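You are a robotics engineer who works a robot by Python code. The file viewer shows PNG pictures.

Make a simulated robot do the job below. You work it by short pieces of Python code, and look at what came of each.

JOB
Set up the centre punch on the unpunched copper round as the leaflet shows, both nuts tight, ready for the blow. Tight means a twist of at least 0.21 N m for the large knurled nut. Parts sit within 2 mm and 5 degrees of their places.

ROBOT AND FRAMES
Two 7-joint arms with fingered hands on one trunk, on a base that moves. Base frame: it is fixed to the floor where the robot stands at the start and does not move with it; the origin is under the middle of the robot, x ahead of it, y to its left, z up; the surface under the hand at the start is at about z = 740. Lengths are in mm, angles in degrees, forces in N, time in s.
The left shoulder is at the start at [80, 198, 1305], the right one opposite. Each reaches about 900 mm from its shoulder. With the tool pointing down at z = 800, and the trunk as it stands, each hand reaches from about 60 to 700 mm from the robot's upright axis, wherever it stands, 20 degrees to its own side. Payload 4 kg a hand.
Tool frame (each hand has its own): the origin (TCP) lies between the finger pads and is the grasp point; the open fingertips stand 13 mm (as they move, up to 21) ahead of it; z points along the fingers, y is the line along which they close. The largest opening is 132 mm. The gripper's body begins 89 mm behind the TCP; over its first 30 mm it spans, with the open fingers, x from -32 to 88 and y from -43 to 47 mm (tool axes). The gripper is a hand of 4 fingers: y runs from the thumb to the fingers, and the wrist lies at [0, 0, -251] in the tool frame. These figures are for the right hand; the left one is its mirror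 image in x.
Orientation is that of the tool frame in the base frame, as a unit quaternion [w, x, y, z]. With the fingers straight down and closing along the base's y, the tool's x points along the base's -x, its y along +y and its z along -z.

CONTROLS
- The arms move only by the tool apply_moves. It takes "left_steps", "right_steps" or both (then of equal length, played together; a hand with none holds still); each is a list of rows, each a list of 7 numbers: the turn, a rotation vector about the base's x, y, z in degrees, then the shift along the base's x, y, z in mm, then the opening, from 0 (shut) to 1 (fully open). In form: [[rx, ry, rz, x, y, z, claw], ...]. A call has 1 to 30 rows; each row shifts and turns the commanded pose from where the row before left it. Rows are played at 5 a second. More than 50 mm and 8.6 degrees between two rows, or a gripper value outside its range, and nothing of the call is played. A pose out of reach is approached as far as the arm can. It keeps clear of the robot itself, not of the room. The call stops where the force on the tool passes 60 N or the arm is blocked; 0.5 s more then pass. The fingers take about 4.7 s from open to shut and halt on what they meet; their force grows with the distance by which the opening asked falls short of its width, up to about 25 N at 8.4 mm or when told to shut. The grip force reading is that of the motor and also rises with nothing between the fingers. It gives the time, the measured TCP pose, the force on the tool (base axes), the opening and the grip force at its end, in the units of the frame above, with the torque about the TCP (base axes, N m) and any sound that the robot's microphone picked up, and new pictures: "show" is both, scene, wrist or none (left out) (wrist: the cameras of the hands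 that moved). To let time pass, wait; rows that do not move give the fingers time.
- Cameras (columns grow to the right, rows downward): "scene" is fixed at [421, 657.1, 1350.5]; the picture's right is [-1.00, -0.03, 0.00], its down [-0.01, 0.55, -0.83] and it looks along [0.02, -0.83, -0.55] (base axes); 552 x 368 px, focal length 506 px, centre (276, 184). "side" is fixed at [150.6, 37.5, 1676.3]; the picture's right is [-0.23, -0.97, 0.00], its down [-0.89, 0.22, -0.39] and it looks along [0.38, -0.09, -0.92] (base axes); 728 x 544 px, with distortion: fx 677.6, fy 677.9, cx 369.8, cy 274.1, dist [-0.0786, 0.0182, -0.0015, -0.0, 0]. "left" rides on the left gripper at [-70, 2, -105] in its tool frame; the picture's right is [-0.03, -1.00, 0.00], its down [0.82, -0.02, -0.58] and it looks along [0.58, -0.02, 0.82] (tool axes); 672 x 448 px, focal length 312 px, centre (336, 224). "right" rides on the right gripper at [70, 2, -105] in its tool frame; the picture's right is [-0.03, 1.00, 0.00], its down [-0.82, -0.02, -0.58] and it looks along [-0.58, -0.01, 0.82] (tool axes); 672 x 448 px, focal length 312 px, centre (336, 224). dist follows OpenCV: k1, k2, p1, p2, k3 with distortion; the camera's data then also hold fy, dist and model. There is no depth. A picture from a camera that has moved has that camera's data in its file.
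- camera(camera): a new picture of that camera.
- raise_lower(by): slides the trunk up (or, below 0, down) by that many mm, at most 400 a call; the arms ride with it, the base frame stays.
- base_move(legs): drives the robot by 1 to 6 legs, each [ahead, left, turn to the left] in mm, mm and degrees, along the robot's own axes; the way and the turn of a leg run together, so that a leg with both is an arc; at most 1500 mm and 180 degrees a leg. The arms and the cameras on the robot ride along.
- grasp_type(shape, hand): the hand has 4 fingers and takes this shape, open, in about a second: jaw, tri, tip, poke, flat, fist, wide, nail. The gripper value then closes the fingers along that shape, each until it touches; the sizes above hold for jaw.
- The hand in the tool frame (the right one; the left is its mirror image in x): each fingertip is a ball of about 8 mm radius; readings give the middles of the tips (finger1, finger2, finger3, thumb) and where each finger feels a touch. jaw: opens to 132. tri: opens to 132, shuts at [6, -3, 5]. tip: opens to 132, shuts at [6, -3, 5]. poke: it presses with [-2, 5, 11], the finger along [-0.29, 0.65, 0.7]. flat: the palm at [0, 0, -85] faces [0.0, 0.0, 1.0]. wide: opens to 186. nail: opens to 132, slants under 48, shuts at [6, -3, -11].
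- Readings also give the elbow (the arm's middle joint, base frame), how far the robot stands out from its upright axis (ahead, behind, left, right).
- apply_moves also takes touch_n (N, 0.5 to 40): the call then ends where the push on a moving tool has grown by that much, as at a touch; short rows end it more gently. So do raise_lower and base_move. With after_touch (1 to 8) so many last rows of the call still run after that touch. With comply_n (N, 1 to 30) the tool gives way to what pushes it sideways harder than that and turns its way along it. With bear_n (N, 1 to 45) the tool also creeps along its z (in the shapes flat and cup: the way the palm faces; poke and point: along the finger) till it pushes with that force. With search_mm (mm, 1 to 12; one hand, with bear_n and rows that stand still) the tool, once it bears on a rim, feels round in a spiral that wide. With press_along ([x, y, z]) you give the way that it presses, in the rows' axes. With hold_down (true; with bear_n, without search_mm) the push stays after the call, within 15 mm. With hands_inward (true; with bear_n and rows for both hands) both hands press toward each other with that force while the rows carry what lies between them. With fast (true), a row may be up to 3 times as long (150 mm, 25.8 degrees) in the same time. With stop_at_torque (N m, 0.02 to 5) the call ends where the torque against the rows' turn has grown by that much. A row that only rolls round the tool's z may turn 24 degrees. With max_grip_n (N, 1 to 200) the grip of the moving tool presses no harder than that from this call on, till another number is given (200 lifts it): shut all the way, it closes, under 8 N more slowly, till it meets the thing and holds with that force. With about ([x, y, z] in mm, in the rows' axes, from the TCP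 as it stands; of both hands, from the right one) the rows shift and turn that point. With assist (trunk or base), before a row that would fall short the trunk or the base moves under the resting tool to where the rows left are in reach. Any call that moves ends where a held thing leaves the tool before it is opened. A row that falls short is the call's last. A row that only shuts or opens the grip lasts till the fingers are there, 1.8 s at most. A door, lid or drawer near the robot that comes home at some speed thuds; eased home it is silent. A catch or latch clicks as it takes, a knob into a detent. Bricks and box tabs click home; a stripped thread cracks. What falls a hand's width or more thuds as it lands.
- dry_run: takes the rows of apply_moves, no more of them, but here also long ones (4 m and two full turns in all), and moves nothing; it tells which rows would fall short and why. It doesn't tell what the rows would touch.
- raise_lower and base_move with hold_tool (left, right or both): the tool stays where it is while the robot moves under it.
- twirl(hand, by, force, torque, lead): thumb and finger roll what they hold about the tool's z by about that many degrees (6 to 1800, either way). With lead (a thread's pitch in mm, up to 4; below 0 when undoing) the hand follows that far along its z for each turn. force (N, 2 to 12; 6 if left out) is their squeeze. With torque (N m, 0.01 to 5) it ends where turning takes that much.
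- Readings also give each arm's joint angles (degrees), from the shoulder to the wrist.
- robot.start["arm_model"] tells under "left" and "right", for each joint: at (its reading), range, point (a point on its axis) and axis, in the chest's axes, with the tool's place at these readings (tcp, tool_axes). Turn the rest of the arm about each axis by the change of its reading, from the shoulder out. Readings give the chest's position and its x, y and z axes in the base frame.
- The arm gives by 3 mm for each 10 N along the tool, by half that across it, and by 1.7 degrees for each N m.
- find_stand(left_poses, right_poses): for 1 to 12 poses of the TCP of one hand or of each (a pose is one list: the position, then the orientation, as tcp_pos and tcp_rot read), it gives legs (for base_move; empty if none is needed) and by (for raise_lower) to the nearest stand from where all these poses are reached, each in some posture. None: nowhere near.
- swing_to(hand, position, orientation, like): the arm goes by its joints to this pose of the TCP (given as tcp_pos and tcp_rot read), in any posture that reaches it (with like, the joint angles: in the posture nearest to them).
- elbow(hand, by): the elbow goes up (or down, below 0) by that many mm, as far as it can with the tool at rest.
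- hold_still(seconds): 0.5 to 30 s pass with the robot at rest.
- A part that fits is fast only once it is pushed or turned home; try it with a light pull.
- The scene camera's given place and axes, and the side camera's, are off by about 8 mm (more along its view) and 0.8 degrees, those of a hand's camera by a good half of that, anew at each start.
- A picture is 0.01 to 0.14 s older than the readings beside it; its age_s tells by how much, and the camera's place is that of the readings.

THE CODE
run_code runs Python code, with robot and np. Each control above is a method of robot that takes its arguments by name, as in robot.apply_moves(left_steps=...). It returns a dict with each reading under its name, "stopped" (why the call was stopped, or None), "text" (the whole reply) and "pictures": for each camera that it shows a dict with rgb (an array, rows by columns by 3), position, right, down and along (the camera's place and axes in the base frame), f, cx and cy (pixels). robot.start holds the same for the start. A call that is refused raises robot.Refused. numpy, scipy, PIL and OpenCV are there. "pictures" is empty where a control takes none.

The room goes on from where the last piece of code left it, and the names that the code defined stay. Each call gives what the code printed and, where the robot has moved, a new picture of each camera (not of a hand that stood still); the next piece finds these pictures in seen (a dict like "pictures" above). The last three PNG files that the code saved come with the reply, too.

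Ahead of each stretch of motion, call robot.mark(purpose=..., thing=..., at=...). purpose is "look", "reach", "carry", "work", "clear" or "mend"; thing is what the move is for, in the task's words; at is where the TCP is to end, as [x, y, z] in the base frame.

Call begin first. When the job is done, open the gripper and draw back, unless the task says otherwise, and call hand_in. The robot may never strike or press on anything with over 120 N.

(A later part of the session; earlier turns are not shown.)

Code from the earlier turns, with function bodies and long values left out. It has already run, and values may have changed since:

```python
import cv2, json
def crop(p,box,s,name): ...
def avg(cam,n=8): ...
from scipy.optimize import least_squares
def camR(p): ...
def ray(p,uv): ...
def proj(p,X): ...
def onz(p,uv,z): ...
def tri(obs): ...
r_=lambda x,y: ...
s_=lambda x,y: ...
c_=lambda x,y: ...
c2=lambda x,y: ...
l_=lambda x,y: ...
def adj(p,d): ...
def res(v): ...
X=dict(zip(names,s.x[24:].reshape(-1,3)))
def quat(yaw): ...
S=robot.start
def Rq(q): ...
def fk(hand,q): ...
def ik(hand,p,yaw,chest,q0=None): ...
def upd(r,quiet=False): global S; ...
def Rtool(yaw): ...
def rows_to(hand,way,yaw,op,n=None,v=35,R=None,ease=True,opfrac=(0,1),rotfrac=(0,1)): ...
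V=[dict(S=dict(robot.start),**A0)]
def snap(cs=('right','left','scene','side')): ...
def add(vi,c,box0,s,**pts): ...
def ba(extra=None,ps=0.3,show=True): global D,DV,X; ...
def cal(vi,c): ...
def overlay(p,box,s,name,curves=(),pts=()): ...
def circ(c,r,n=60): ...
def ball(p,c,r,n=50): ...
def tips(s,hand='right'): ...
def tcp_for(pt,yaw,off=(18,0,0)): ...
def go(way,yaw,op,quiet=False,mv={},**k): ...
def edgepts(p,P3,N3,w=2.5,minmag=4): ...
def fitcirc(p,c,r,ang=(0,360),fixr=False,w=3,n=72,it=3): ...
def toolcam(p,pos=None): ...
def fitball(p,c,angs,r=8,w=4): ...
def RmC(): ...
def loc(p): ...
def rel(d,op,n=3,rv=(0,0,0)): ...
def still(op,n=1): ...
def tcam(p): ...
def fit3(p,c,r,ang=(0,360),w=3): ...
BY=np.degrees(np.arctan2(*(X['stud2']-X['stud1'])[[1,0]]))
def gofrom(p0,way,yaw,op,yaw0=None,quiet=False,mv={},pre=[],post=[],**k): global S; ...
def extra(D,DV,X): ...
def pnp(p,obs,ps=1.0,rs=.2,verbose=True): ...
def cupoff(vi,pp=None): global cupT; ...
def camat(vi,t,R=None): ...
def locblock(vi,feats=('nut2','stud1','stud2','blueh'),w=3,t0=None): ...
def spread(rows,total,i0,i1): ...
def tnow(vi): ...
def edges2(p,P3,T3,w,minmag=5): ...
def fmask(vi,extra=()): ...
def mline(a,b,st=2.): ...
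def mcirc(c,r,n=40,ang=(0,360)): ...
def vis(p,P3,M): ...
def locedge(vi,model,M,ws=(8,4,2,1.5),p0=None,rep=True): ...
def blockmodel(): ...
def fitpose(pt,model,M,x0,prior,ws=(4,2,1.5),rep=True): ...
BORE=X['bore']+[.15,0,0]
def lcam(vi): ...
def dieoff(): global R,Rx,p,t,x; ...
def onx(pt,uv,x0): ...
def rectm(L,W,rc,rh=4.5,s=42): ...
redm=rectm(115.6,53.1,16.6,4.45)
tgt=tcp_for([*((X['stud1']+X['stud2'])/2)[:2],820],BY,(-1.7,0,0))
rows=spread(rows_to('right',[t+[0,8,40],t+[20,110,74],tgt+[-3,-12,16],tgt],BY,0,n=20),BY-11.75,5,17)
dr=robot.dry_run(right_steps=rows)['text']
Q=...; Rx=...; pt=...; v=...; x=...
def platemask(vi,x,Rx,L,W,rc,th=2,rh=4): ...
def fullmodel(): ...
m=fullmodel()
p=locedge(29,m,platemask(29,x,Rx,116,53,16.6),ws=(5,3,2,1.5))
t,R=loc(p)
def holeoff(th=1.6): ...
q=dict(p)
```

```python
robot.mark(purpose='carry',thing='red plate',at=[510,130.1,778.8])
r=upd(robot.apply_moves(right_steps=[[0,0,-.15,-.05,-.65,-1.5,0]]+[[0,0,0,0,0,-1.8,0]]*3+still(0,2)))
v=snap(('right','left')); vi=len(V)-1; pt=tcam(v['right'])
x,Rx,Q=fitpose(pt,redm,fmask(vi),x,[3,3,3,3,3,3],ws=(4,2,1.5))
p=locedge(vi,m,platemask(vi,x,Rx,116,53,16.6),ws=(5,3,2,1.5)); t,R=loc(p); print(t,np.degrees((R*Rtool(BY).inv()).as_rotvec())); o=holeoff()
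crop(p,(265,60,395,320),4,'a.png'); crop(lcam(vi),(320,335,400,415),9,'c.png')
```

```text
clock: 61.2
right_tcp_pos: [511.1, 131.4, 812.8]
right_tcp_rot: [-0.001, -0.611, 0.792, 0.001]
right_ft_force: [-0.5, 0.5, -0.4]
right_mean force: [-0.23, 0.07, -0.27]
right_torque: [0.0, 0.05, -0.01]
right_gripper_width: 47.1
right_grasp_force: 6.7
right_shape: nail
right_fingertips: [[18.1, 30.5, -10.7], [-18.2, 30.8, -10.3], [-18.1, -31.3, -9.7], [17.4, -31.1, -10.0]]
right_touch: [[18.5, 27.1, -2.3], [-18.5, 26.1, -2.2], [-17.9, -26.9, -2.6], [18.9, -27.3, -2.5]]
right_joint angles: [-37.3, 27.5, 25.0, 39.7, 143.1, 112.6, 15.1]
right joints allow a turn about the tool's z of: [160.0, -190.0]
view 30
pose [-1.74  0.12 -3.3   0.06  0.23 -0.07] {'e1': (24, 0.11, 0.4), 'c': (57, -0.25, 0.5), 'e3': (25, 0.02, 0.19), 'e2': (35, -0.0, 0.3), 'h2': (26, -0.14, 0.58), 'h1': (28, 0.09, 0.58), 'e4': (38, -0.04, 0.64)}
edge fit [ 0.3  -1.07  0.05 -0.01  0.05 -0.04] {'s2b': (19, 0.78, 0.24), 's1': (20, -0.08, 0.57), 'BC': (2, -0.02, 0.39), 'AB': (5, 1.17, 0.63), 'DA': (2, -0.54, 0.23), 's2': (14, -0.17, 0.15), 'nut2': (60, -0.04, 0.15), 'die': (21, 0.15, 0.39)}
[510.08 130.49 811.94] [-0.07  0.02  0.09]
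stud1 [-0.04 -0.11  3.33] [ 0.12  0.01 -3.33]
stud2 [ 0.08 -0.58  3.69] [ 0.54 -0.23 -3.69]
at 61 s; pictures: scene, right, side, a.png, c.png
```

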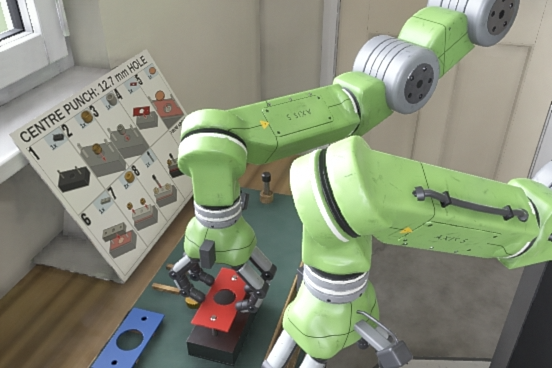

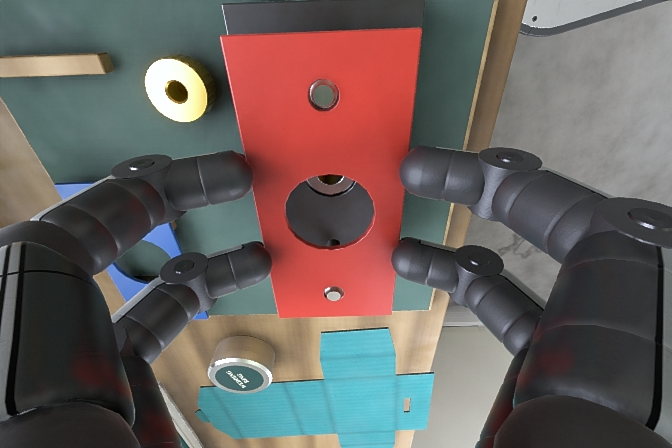

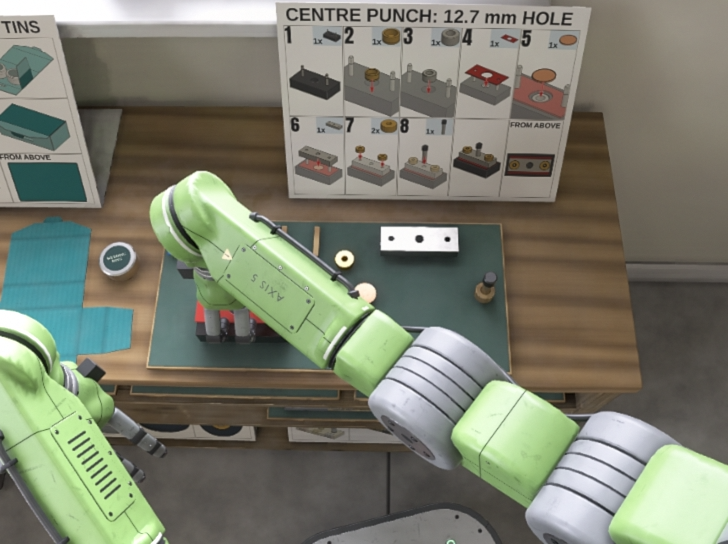

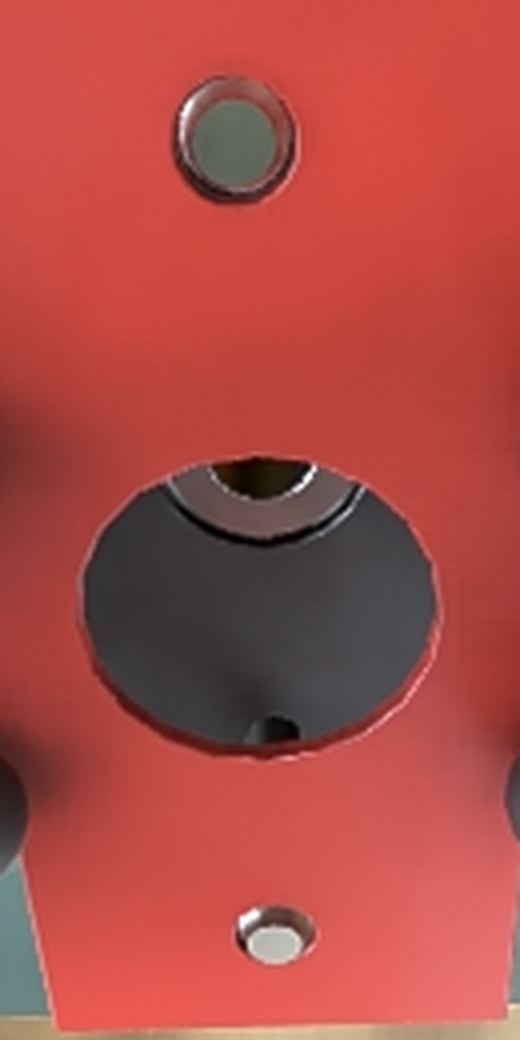

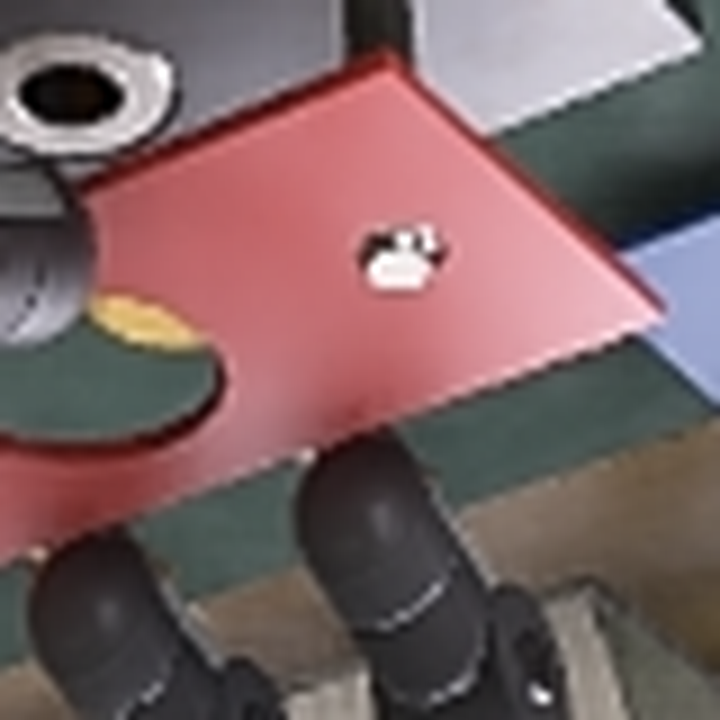

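```python
r=upd(robot.apply_moves(right_steps=[[0,0,0,0,-.02,-3.2,0]]*10,touch_n=3))
v=snap(('right','left')); vi=len(V)-1; pt=tcam(v['right'])
x,Rx,Q=fitpose(pt,redm,fmask(vi),x,[3,3,3,3,3,3],ws=(4,2,1.5))
p=locedge(vi,m,platemask(vi,x,Rx,116,53,16.6),ws=(5,3,2,1.5)); t,R=loc(p); print(t,np.degrees((R*Rtool(BY).inv()).as_rotvec())); o=holeoff()
crop(lcam(vi),(250,280,410,410),6,'c.png')
```

```text
clock: 62.8
right_tcp_pos: [511.3, 130.3, 801.4]
right_tcp_rot: [0.0, -0.611, 0.792, 0.001]
right_ft_force: [0.6, -0.5, -0.4]
right_torque: [0.02, -0.05, -0.01]
right_gripper_width: 48.4
right_grasp_force: 6.7
right_shape: nail
right_fingertips: [[18.1, 30.5, -10.7], [-18.2, 30.8, -10.3], [-18.1, -31.3, -9.7], [17.8, -31.6, -10.2]]
right_touch: [[18.0, 27.4, -2.2], [-19.1, 26.5, -1.6], [-18.2, -26.8, -2.5], [19.5, -27.0, -1.8]]
right_joint angles: [-37.3, 28.6, 22.9, 39.0, 144.5, 110.0, 16.5]
right joints allow a turn about the tool's z of: [150.0, -190.0]
stopped in row 6 (right hand): the force on the tool changed by as much as was asked; the commanded pose now lies on the row's line, as far along as the tool got
view 31
pose [-1.66  0.17 -3.56  0.31  0.45 -0.11] {'e1': (25, -0.12, 0.28), 'c': (59, -0.41, 0.49), 'e3': (21, 0.09, 0.14), 'e2': (35, 0.14, 0.19), 'h2': (27, -0.05, 0.74), 'h1': (14, -0.22, 0.63), 'e4': (38, 0.27, 0.65)}
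edge fit [-1.34  2.82  2.25  1.49  0.53 -0.05] {'s1': (9, -0.09, 0.72), 'BC': (34, 0.02, 0.37), 'DA': (3, 1.48, 1.37), 'CD': (1, 1.06, 0.0), 's2': (9, 0.31, 0.09), 'nut2': (60, 0.05, 0.19), 'die': (37, -0.29, 0.4)}
[510.91 131.1  800.96] [-1.21  0.93  0.31]
stud1 [-1.03 -0.65 12.95] [  0.89   0.83 -12.95]
stud2 [-0.51 -1.18 15.58] [  1.27   0.2  -15.58]
at 63 s; pictures: scene, right, side, c.png
```

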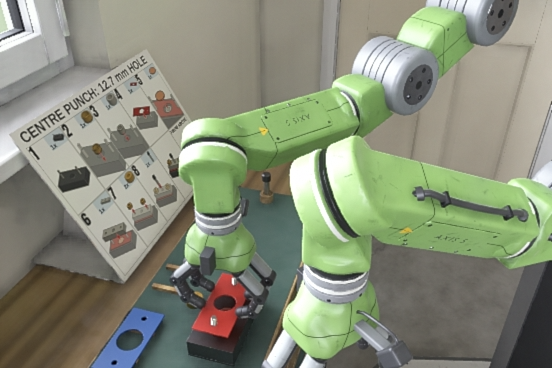

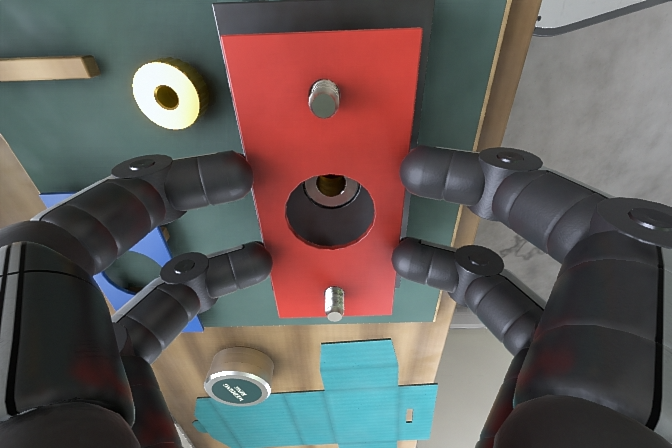

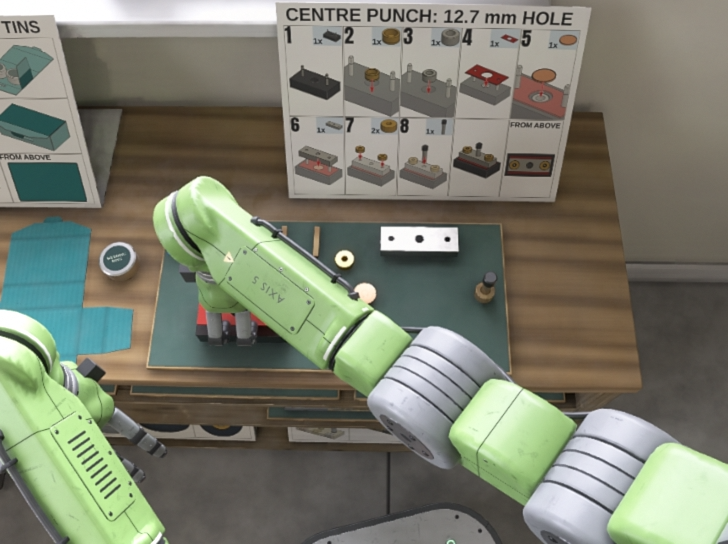

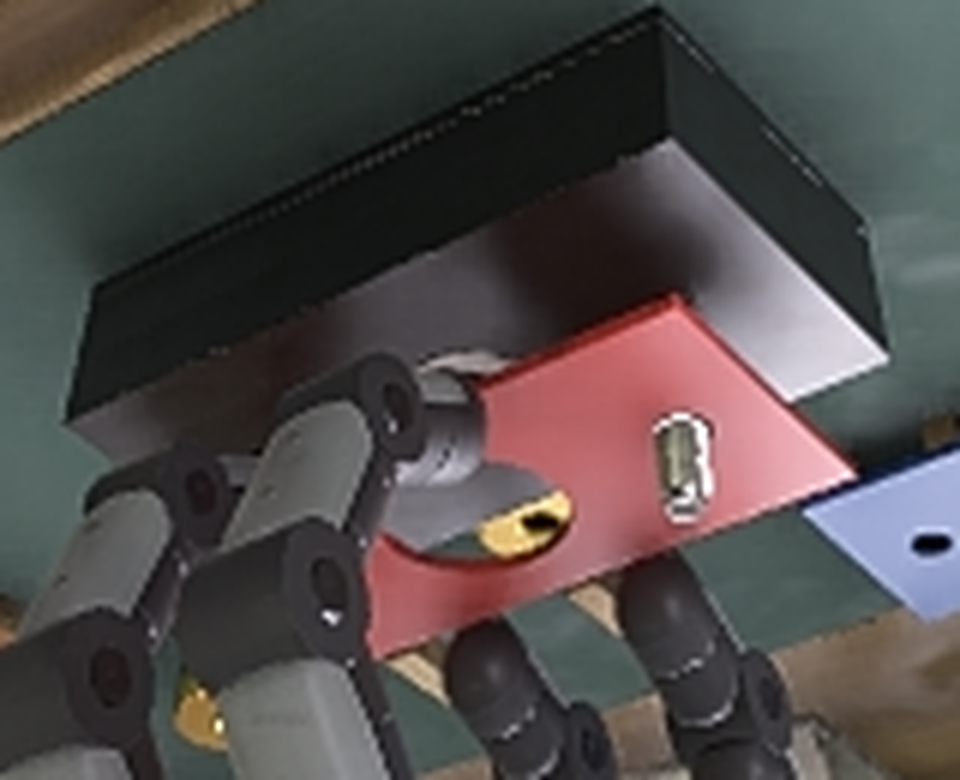

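```python
def rob(e): return np.sign(e)*np.sqrt(np.log1p(e*e))
def locedge(vi,model,M,ws=(4,2.5,1.5),p0=None,rep=True):
    pc=cal(vi,'right'); P3=np.vstack([m[0] for m in model.values()]); T3=np.vstack([m[1] for m in model.values()]); lab=np.concatenate([[k]*len(m[0]) for k,m in model.items()])
    best=None
    for off in np.r_[np.zeros((1,3)),np.eye(3)*1.3,-np.eye(3)*1.3]:
        p=camat(vi,tnow(vi)+off) if p0 is None else p0; d=np.r_[camR(pc).T@(p['position']-pc['position']),0,0,0]
        for w in ws:
            ok=np.where(vis(p,P3,M))[0]; i,E,n=edges2(p,P3[ok],T3[ok],w); i=ok[i]
            s=least_squares(lambda d:np.r_[.5*rob(((proj(adj(pc,d),P3[i])-E)*n).sum(1)/max(.5,w/4)),d/np.array([1.]*3+[.12]*3)],d); d=s.x; p=adj(pc,d)
        e=((proj(p,P3[i])-E)*n).sum(1); sc=np.exp(-e**2/.8).sum()-.5*(s.fun[-6:]**2).sum()
        if best is None or sc>best[0]: best=(sc,p,d,i,e,len(ok))
        if p0 is not None: break
    sc,p,d,i,e,no=best
    if rep: print('edge fit',round(sc),no,d,{str(k):(int((lab[i]==k).sum()),round(float(np.median(e[lab[i]==k])),2),round(float(e[lab[i]==k].std()),2)) for k in set(lab[i])})
    return p
def pm2(vi):
    M=platemask(vi,x,Rx,116,53,16.6); p=camat(vi,tnow(vi))
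    for k in('stud1','stud2'): cv2.circle(M,tuple(proj(p,X[k])[0].astype(int)),18,0,-1)
    return M
p=locedge(vi,m,pm2(vi)); t,R=loc(p); print(t,np.degrees((R*Rtool(BY).inv()).as_rotvec())); o=holeoff()
overlay(p,(265,60,395,330),4,'a.png',[circ(X['stud1'],3),circ(X['stud2'],3)])
```

```text
edge fit 152 202 [-0.12 -0.85  1.55 -0.01  0.02 -0.12] {'s1': (21, -0.48, 0.6), 'BC': (31, -0.21, 0.41), 'AB': (3, 0.39, 0.5), 'DA': (2, -0.38, 0.31), 's2': (30, 0.02, 0.2), 'nut2': (60, -0.05, 0.23), 'die': (37, -0.18, 0.4)}
[510.52 130.38 801.01] [0.09 0.06 0.07]
stud1 [-0.42  0.08 13.94] [  0.02   0.43 -13.94]
stud2 [-0.28 -0.38 14.41] [  0.44   0.18 -14.41]
at 63 s; pictures: a.png
```

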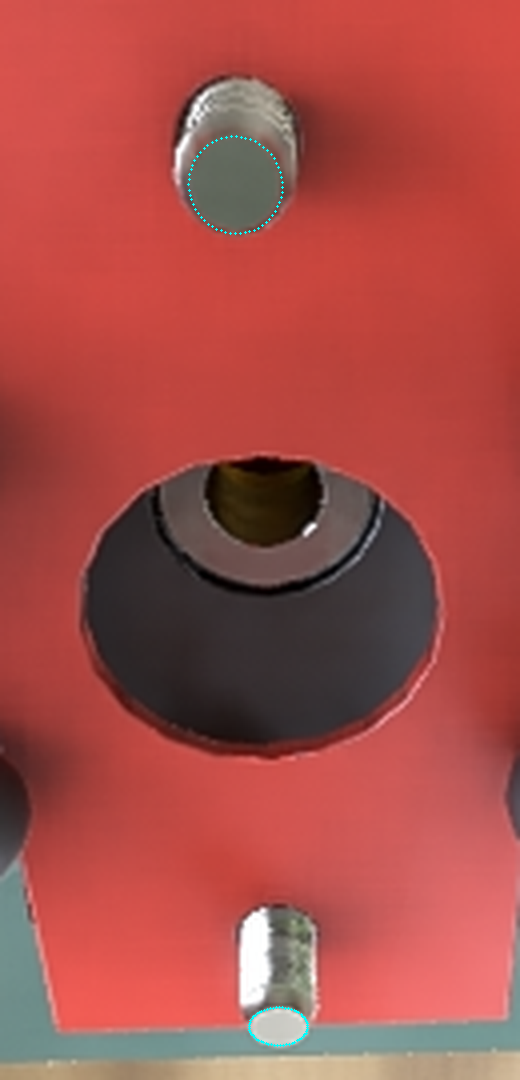

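```python
r=upd(robot.apply_moves(right_steps=[[0,0,0,-.5,-.1,-1.2,0]]+[[0,0,0,-.02,0,-2.25,0]]*9,touch_n=4))
v=snap(('right','left')); vi=len(V)-1; pt=tcam(v['right'])
x,Rx,Q=fitpose(pt,redm,fmask(vi),x,[3,3,3,3,3,3],ws=(4,2,1.5))
p=locedge(vi,m,pm2(vi)); t,R=loc(p); print(t,np.degrees((R*Rtool(BY).inv()).as_rotvec())); o=holeoff()
crop(lcam(vi),(250,280,410,410),6,'c.png')
```

```text
clock: 65.2
right_tcp_pos: [510.8, 130.9, 781.7]
right_tcp_rot: [-0.003, -0.611, 0.792, 0.001]
right_ft_force: [0.3, -0.7, 2.6]
right_torque: [0.04, 0.0, -0.02]
right_gripper_width: 48.4
right_grasp_force: 6.7
right_shape: nail
right_fingertips: [[18.1, 30.5, -10.7], [-18.2, 30.8, -10.3], [-18.1, -31.3, -9.7], [17.8, -31.6, -10.2]]
right_touch: [[17.6, 28.0, -1.8], [-18.1, 27.3, -2.2], [-17.4, -27.3, -2.6], [18.3, -26.6, -1.8]]
right_joint angles: [-37.3, 30.7, 19.0, 37.2, 146.8, 105.3, 18.8]
right joints allow a turn about the tool's z of: [150.0, -190.0]
view 32
pose [-1.73  0.18 -3.29  0.45  0.18  0.06] {'e1': (24, -0.06, 0.57), 'c': (60, -0.3, 0.35), 'e3': (22, 0.07, 0.34), 'e2': (35, 0.35, 0.26), 'h2': (24, 0.29, 0.52), 'h1': (27, -0.28, 0.64), 'e4': (38, 0.18, 0.21)}
edge fit 251 314 [-0.43  0.44 -0.57  0.01 -0.16  0.04] {'s1': (19, -0.72, 0.4), 'BC': (36, -0.13, 0.32), 'AB': (6, 1.12, 0.9), 'DA': (37, -0.17, 0.41), 'CD': (29, 0.25, 0.26), 's2': (29, 0.01, 0.19), 'nut2': (60, -0.09, 0.25), 'die': (78, -0.2, 0.21)}
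[509.74 130.61 780.39] [-0.22  0.17 -0.11]
stud1 [ 0.57 -0.29 34.8 ] [  0.14  -0.63 -34.8 ]
stud2 [ 0.24 -0.64 35.35] [  0.56  -0.39 -35.35]
at 65 s; pictures: scene, right, side, c.png
```

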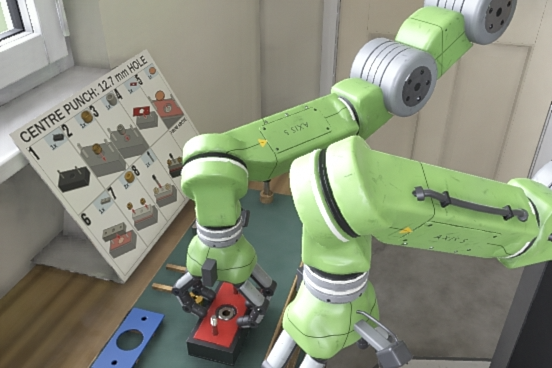

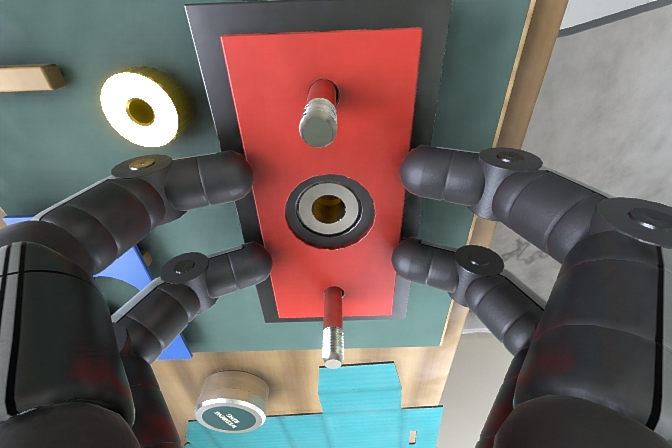

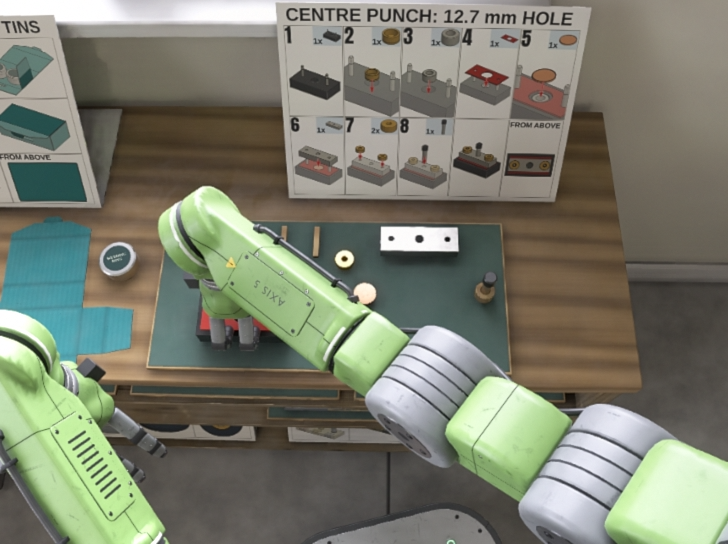

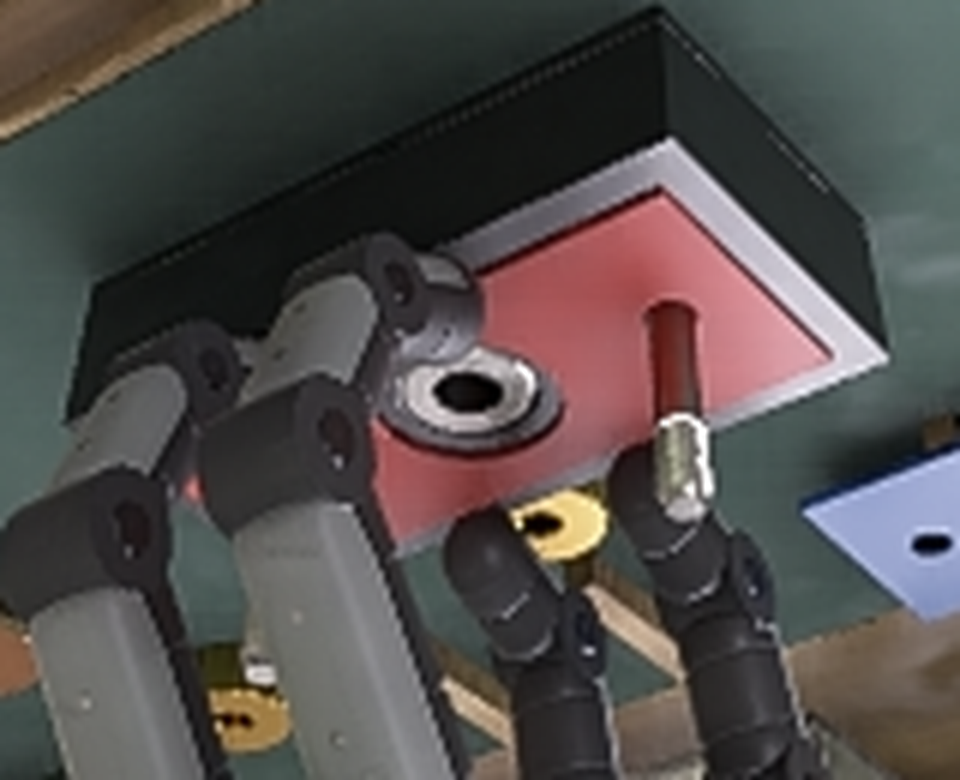

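```python
robot.mark(purpose='clear',thing='red plate',at=(t+[0,0,1]).tolist())
r=upd(robot.apply_moves(right_steps=[[0,0,0,.3,-.2,1.0,52.5/132]]+still(52.5,1)))
v=snap(('right','left')); vi=len(V)-1; pt=tcam(v['right'])
x,Rx,Q=fitpose(pt,redm,fmask(vi),x+[0,0,2,0,0,0],[3,3,3,3,3,3],ws=(6,4,2,1.5))
p=locedge(vi,m,pm2(vi)); t,R=loc(p); print(t,np.degrees((R*Rtool(BY).inv()).as_rotvec())); o=holeoff()
RED=t+R.apply(x[:3]); print('plate centre',RED)
crop(lcam(vi),(250,280,410,410),6,'c.png')
overlay(p,(275,150,385,260),9,'a.png',[circ(RED,16.6)])
q=lcam(1); c=X['cu']
overlay(q,(225,370,270,405),24,'b.png',[circ(c,16.3),circ(c-[0,0,2.5],16.3),circ([*c[:2],750.3],9)])
```

```text
clock: 66.0
right_tcp_pos: [509.6, 130.4, 782.8]
right_tcp_rot: [-0.002, -0.611, 0.792, 0.0]
right_ft_force: [-1.2, -1.0, 2.4]
right_torque: [-0.05, -0.05, 0.0]
right_gripper_width: 50.0
right_grasp_force: 0.0
right_shape: nail
right_fingertips: [[17.9, 33.2, -8.9], [-17.8, 33.1, -9.0], [-18.6, -31.5, -9.5], [18.3, -32.0, -8.1]]
right_touch: [-, -, -, [17.0, -28.3, 0.0]]
right_joint angles: [-37.4, 30.5, 19.3, 37.3, 146.6, 105.5, 18.8]
right joints allow a turn about the tool's z of: [150.0, -190.0]
view 33
pose [-1.71 -0.06 -2.2   0.16  0.16 -0.03] {'e1': (24, -0.25, 0.52), 'c': (58, -0.32, 0.42), 'e3': (21, 0.07, 0.15), 'e2': (42, 0.24, 0.19), 'h2': (23, 0.3, 0.34), 'h1': (27, -0.07, 0.62), 'e4': (40, 0.28, 0.27)}
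edge fit 248 317 [-0.45  0.24  0.8   0.06 -0.06 -0.01] {'s1': (20, -0.65, 0.52), 'BC': (34, -0.22, 0.38), 'AB': (7, 1.17, 0.83), 'DA': (38, -0.04, 0.4), 'CD': (28, 0.41, 0.18), 's2': (29, 0.09, 0.32), 'nut2': (60, -0.13, 0.2), 'die': (77, -0.18, 0.2)}
[509.5  130.65 781.49] [-0.24  0.01 -0.14]
stud1 [ 0.57 -0.24 34.81] [  0.09  -0.61 -34.81]
stud2 [ 0.31 -0.6  35.31] [  0.5   -0.45 -35.31]
plate centre [509.99 132.29 783.68]
at 66 s; pictures: scene, side, c.png, a.png, b.png
```

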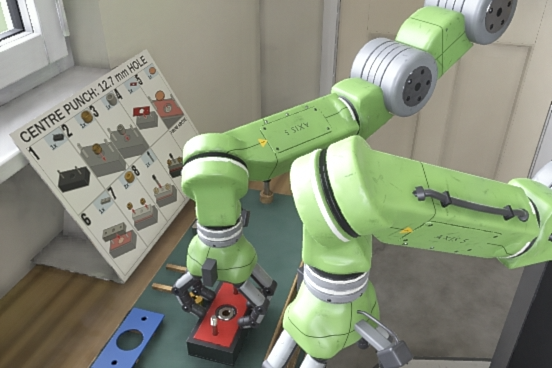

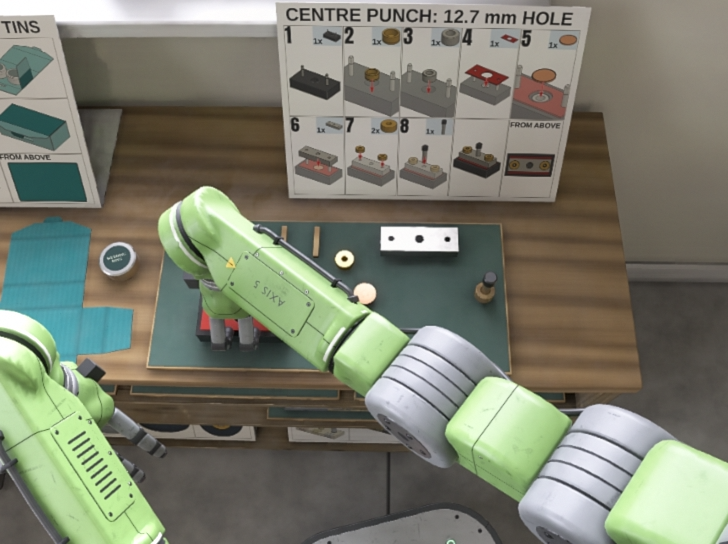

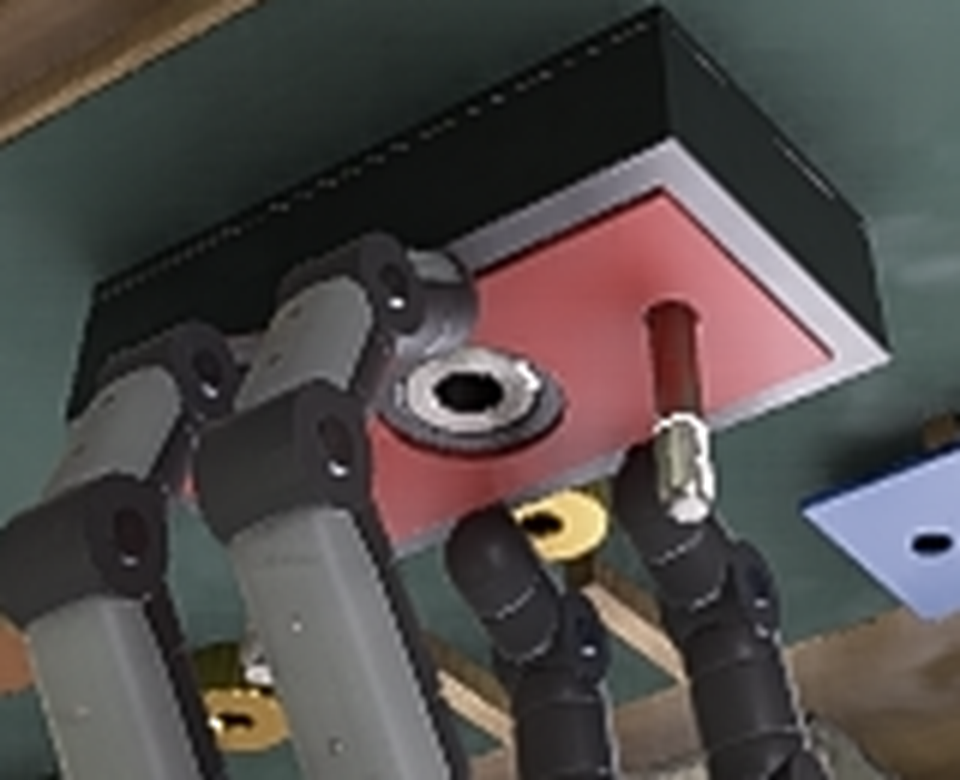

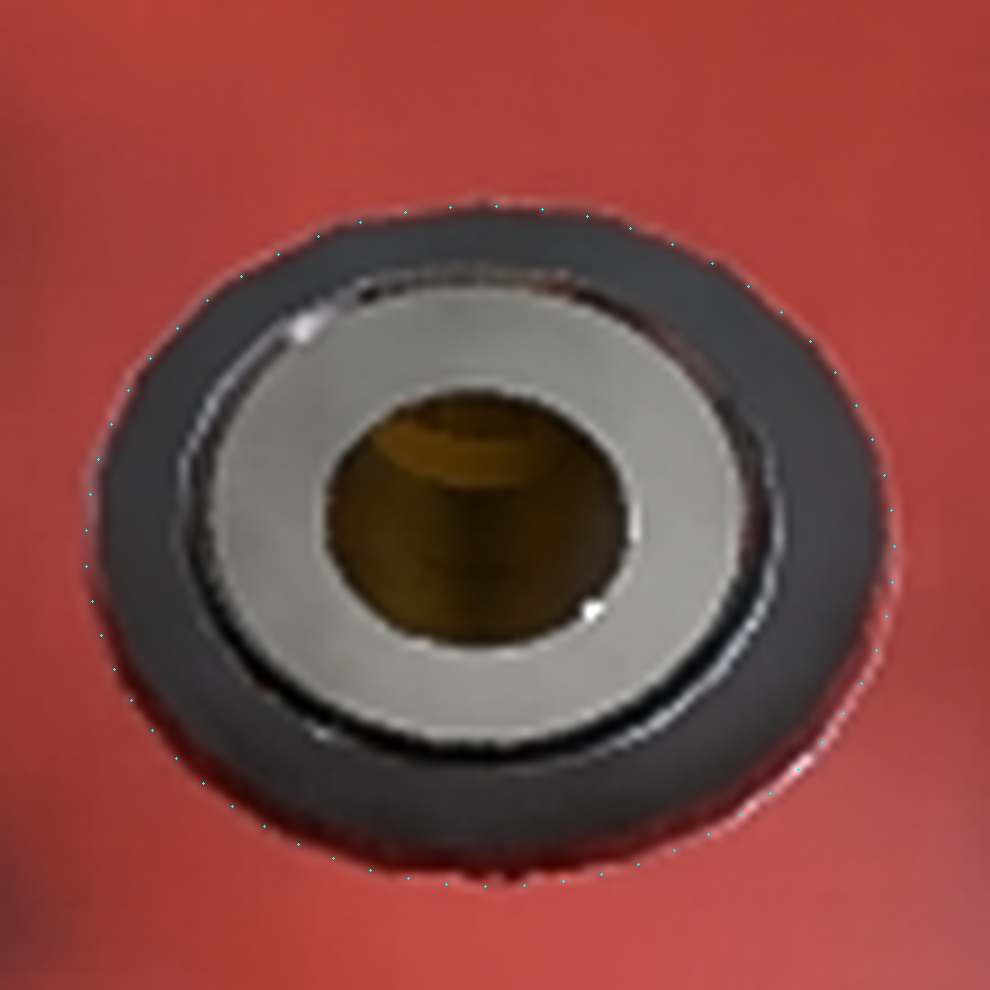

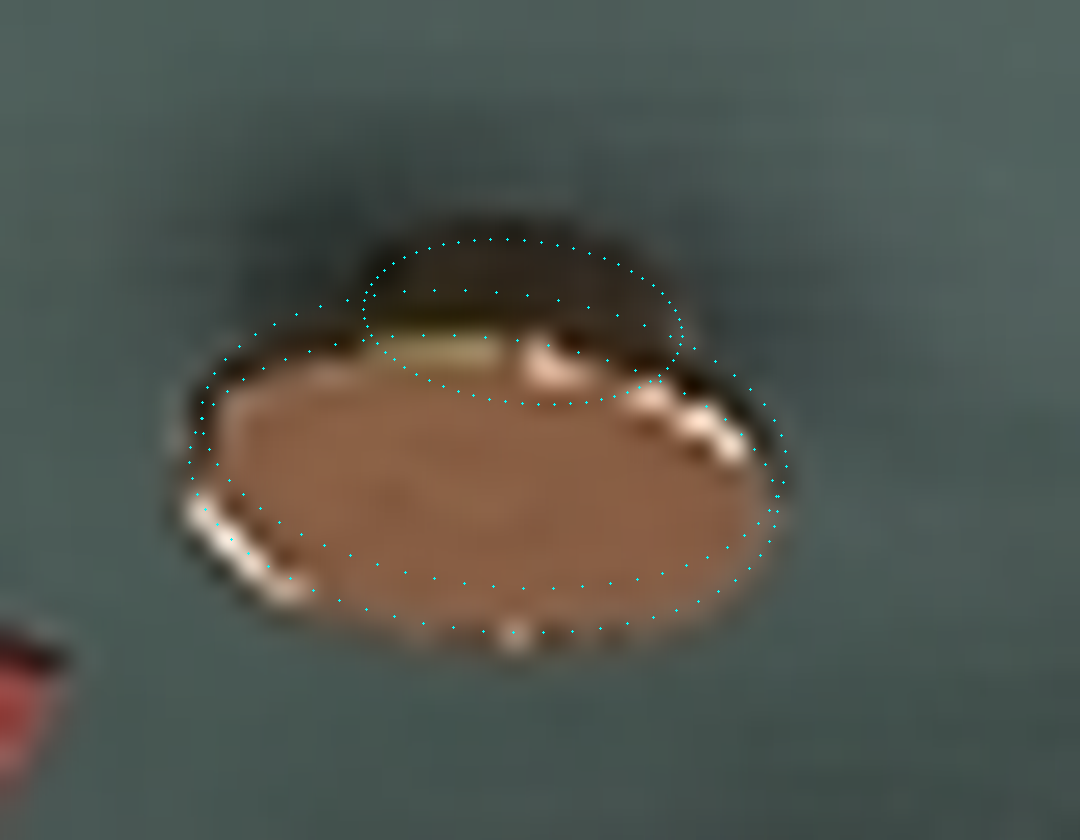

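```python
YC=BY-63.5
tgt=tcp_for([*X['cu'][:2],766],YC,(18.5,0,0))
S['right_tcp_pos']=list(t)
rows=spread(rows_to('right',[t+[0,0,60],tgt+[-5,50,70],tgt+[0,3,25],tgt],YC,35,n=16),YC-BY+.1,5,15)
for r_0 in rows[:3]: r_0[6]=52.5/132
print(np.cumsum(np.array(rows),0)[:,2:6]+[BY,*t])
robot.mark(purpose='reach',thing='copper round',at=tgt.tolist())
dr=robot.dry_run(right_steps=rows)['text']; print(dr)
if dr.startswith('every'):
    upd(robot.apply_moves(right_steps=rows+still(35,1)))
    v=snap(); vi=len(V)-1; pt=tcam(v['right'])
    c=fit3(pt,[18.5,0,6.5],16.35,w=7); print(c,tnow(vi))
    overlay(pt,(255,80,395,215),7,'a.png',[circ(c[0],16.35),circ(c[0]+[0,0,2.2],16.35)])
    overlay(lcam(vi),(250,280,410,410),7,'c.png',[circ(RED+[.1,0,-1],16.6)])
```

```text
[[ 75.38 509.5  130.65 784.36]
 [ 75.38 509.5  130.65 792.45]
 [ 75.38 509.5  130.65 805.03]
 [ 75.38 509.54 130.16 821.29]
 [ 75.38 510.42 119.45 836.66]
 [ 72.74 512.13  98.75 840.02]
 [ 67.45 514.02  75.81 838.96]
 [ 59.53 515.98  52.13 837.87]
 [ 51.6  517.95  28.59 835.53]
 [ 43.68 519.91   7.16 827.54]
 [ 35.75 521.65 -10.25 815.09]
 [ 27.83 523.13 -24.15 801.78]
 [ 19.9  524.13 -34.04 789.01]
 [ 14.62 524.33 -37.11 776.88]
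 [ 11.98 524.33 -38.07 768.84]
 [ 11.98 524.33 -38.41 766.  ]]
every row is in reach
right fingertips at the last pose, as now bent (base frame): [[501.0, -11.0, 775.0], [536.0, -3.0, 775.0], [549.0, -67.0, 775.0], [514.0, -74.0, 774.0]]
clock: 69.5
right_tcp_pos: [526.9, -41.1, 766.8]
right_tcp_rot: [-0.003, -0.101, 0.995, 0.001]
right_ft_force: [-0.5, 0.0, -0.4]
right_torque: [0.0, 0.02, 0.0]
right_gripper_width: 33.4
right_grasp_force: 0.0
right_shape: nail
right_fingertips: [[18.0, 25.2, -10.2], [-17.5, 24.9, -11.3], [-18.4, -25.5, -10.9], [17.5, -25.4, -10.6]]
right_joint angles: [-19.3, 12.2, 25.1, 56.4, 142.1, 115.0, 59.5]
right joints allow a turn about the tool's z of: [110.0, -240.0]
view 34
(array([19.35,  0.82,  7.48]), np.float64(0.07), 72) [525.82 -40.54 766.45]
at 70 s; pictures: scene, right, side, a.png, c.png
```

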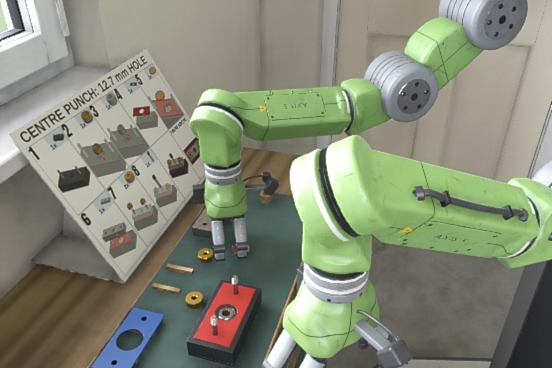

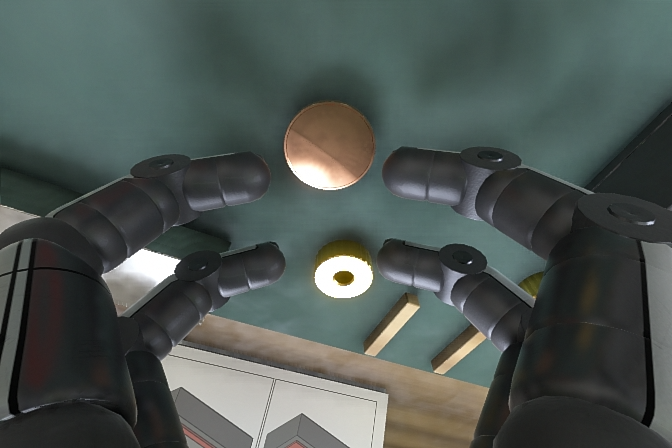

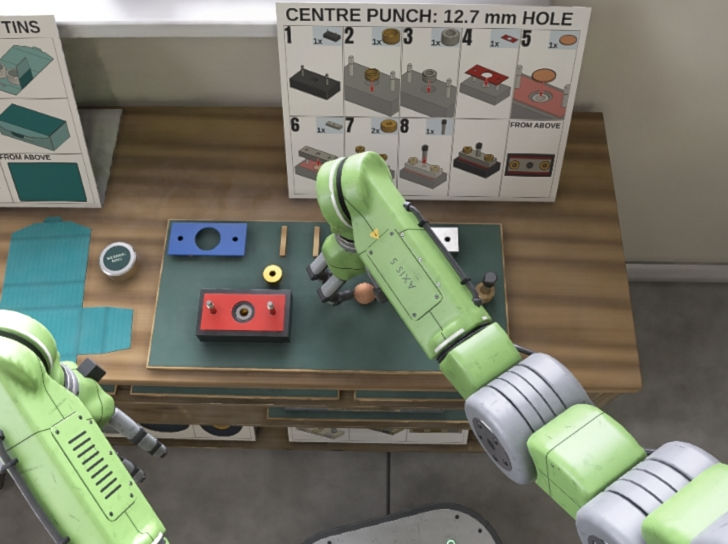

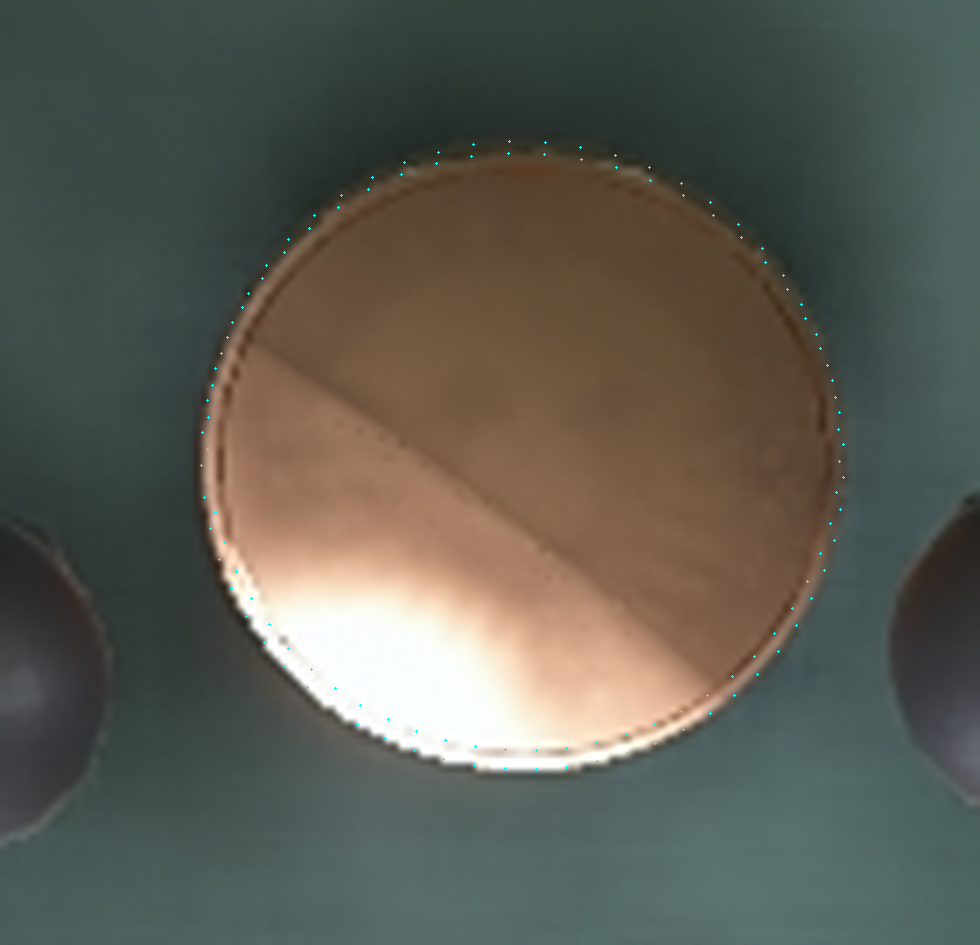

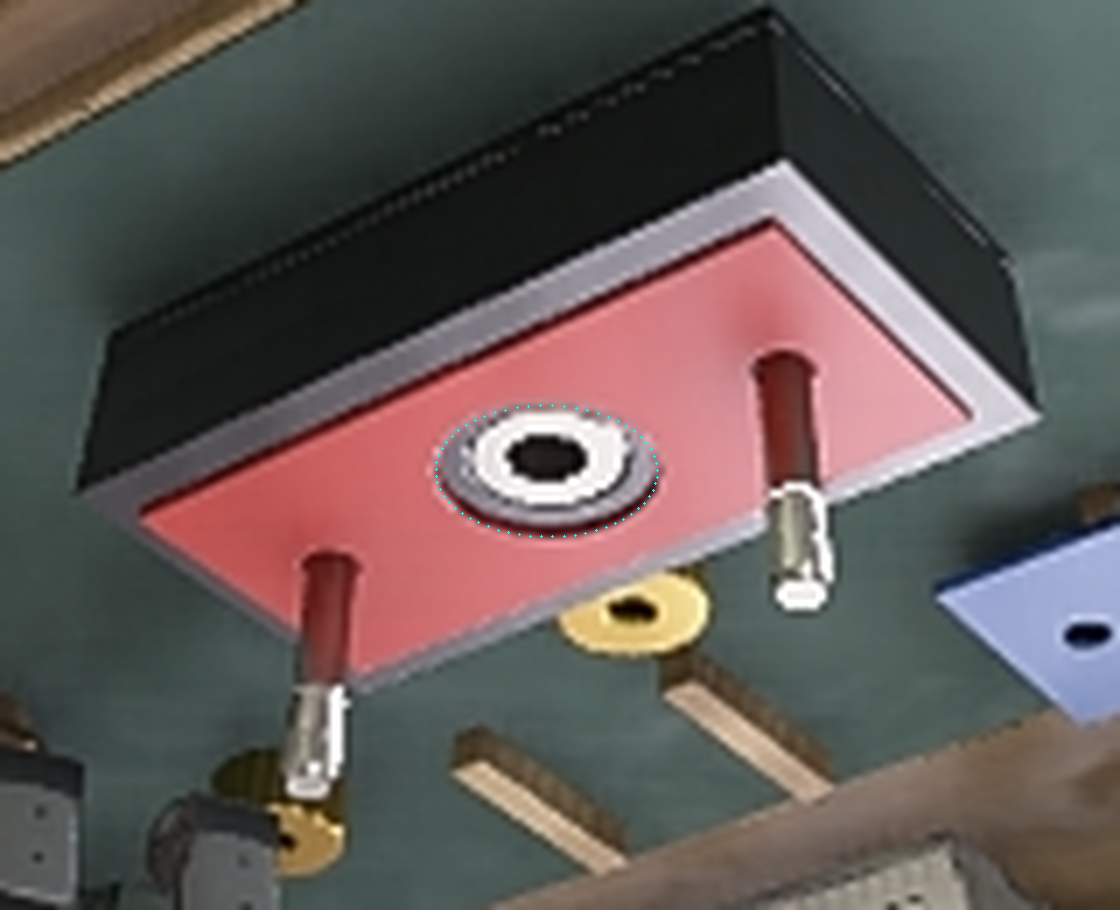

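```python
d=Rtool(YC).apply([1.5,.8,10.8])
upd(robot.apply_moves(right_steps=rel(d,35,3)+still(35,1)))
v=snap(); vi=len(V)-1; pt=tcam(v['right'])
c=fit3(pt,[18,0,-4],16.35,w=7); print(c,fit3(pt,c[0],16.25),tnow(vi))
p=cal(vi,'right'); print(fitcirc(camat(vi,tnow(vi)),X['nut1'],13.48,(200,520),w=4),X['nut1'])
overlay(pt,(235,100,415,235),7,'a.png',[circ(c[0],16.35),circ(c[0]+[0,0,2.2],16.35)])
crop(v['left'],(210,350,320,448),9,'b.png')
```

```text
clock: 70.4
right_tcp_pos: [524.8, -39.9, 755.3]
right_tcp_rot: [-0.003, -0.102, 0.995, 0.002]
right_ft_force: [0.0, 1.1, 0.5]
right_torque: [0.01, -0.01, 0.0]
right_gripper_width: 33.4
right_grasp_force: 0.0
right_shape: nail
right_fingertips: [[18.0, 25.2, -10.2], [-17.5, 24.9, -11.3], [-18.4, -25.5, -10.9], [17.5, -25.4, -10.6]]
right_joint angles: [-19.4, 12.5, 23.6, 55.9, 143.5, 112.4, 60.9]
right joints allow a turn about the tool's z of: [110.0, -240.0]
view 35
(array([17.03,  0.11, -4.69]), np.float64(0.08), 72) (array([17.28,  0.14, -5.21]), np.float64(0.08), 67) [524.07 -39.36 754.94]
(array([567.82, -26.27, 761.06]), np.float64(13.63), np.float64(0.07), 64) [566.26 -26.3  761.06]
at 70 s; pictures: scene, right, side, a.png, b.png
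```

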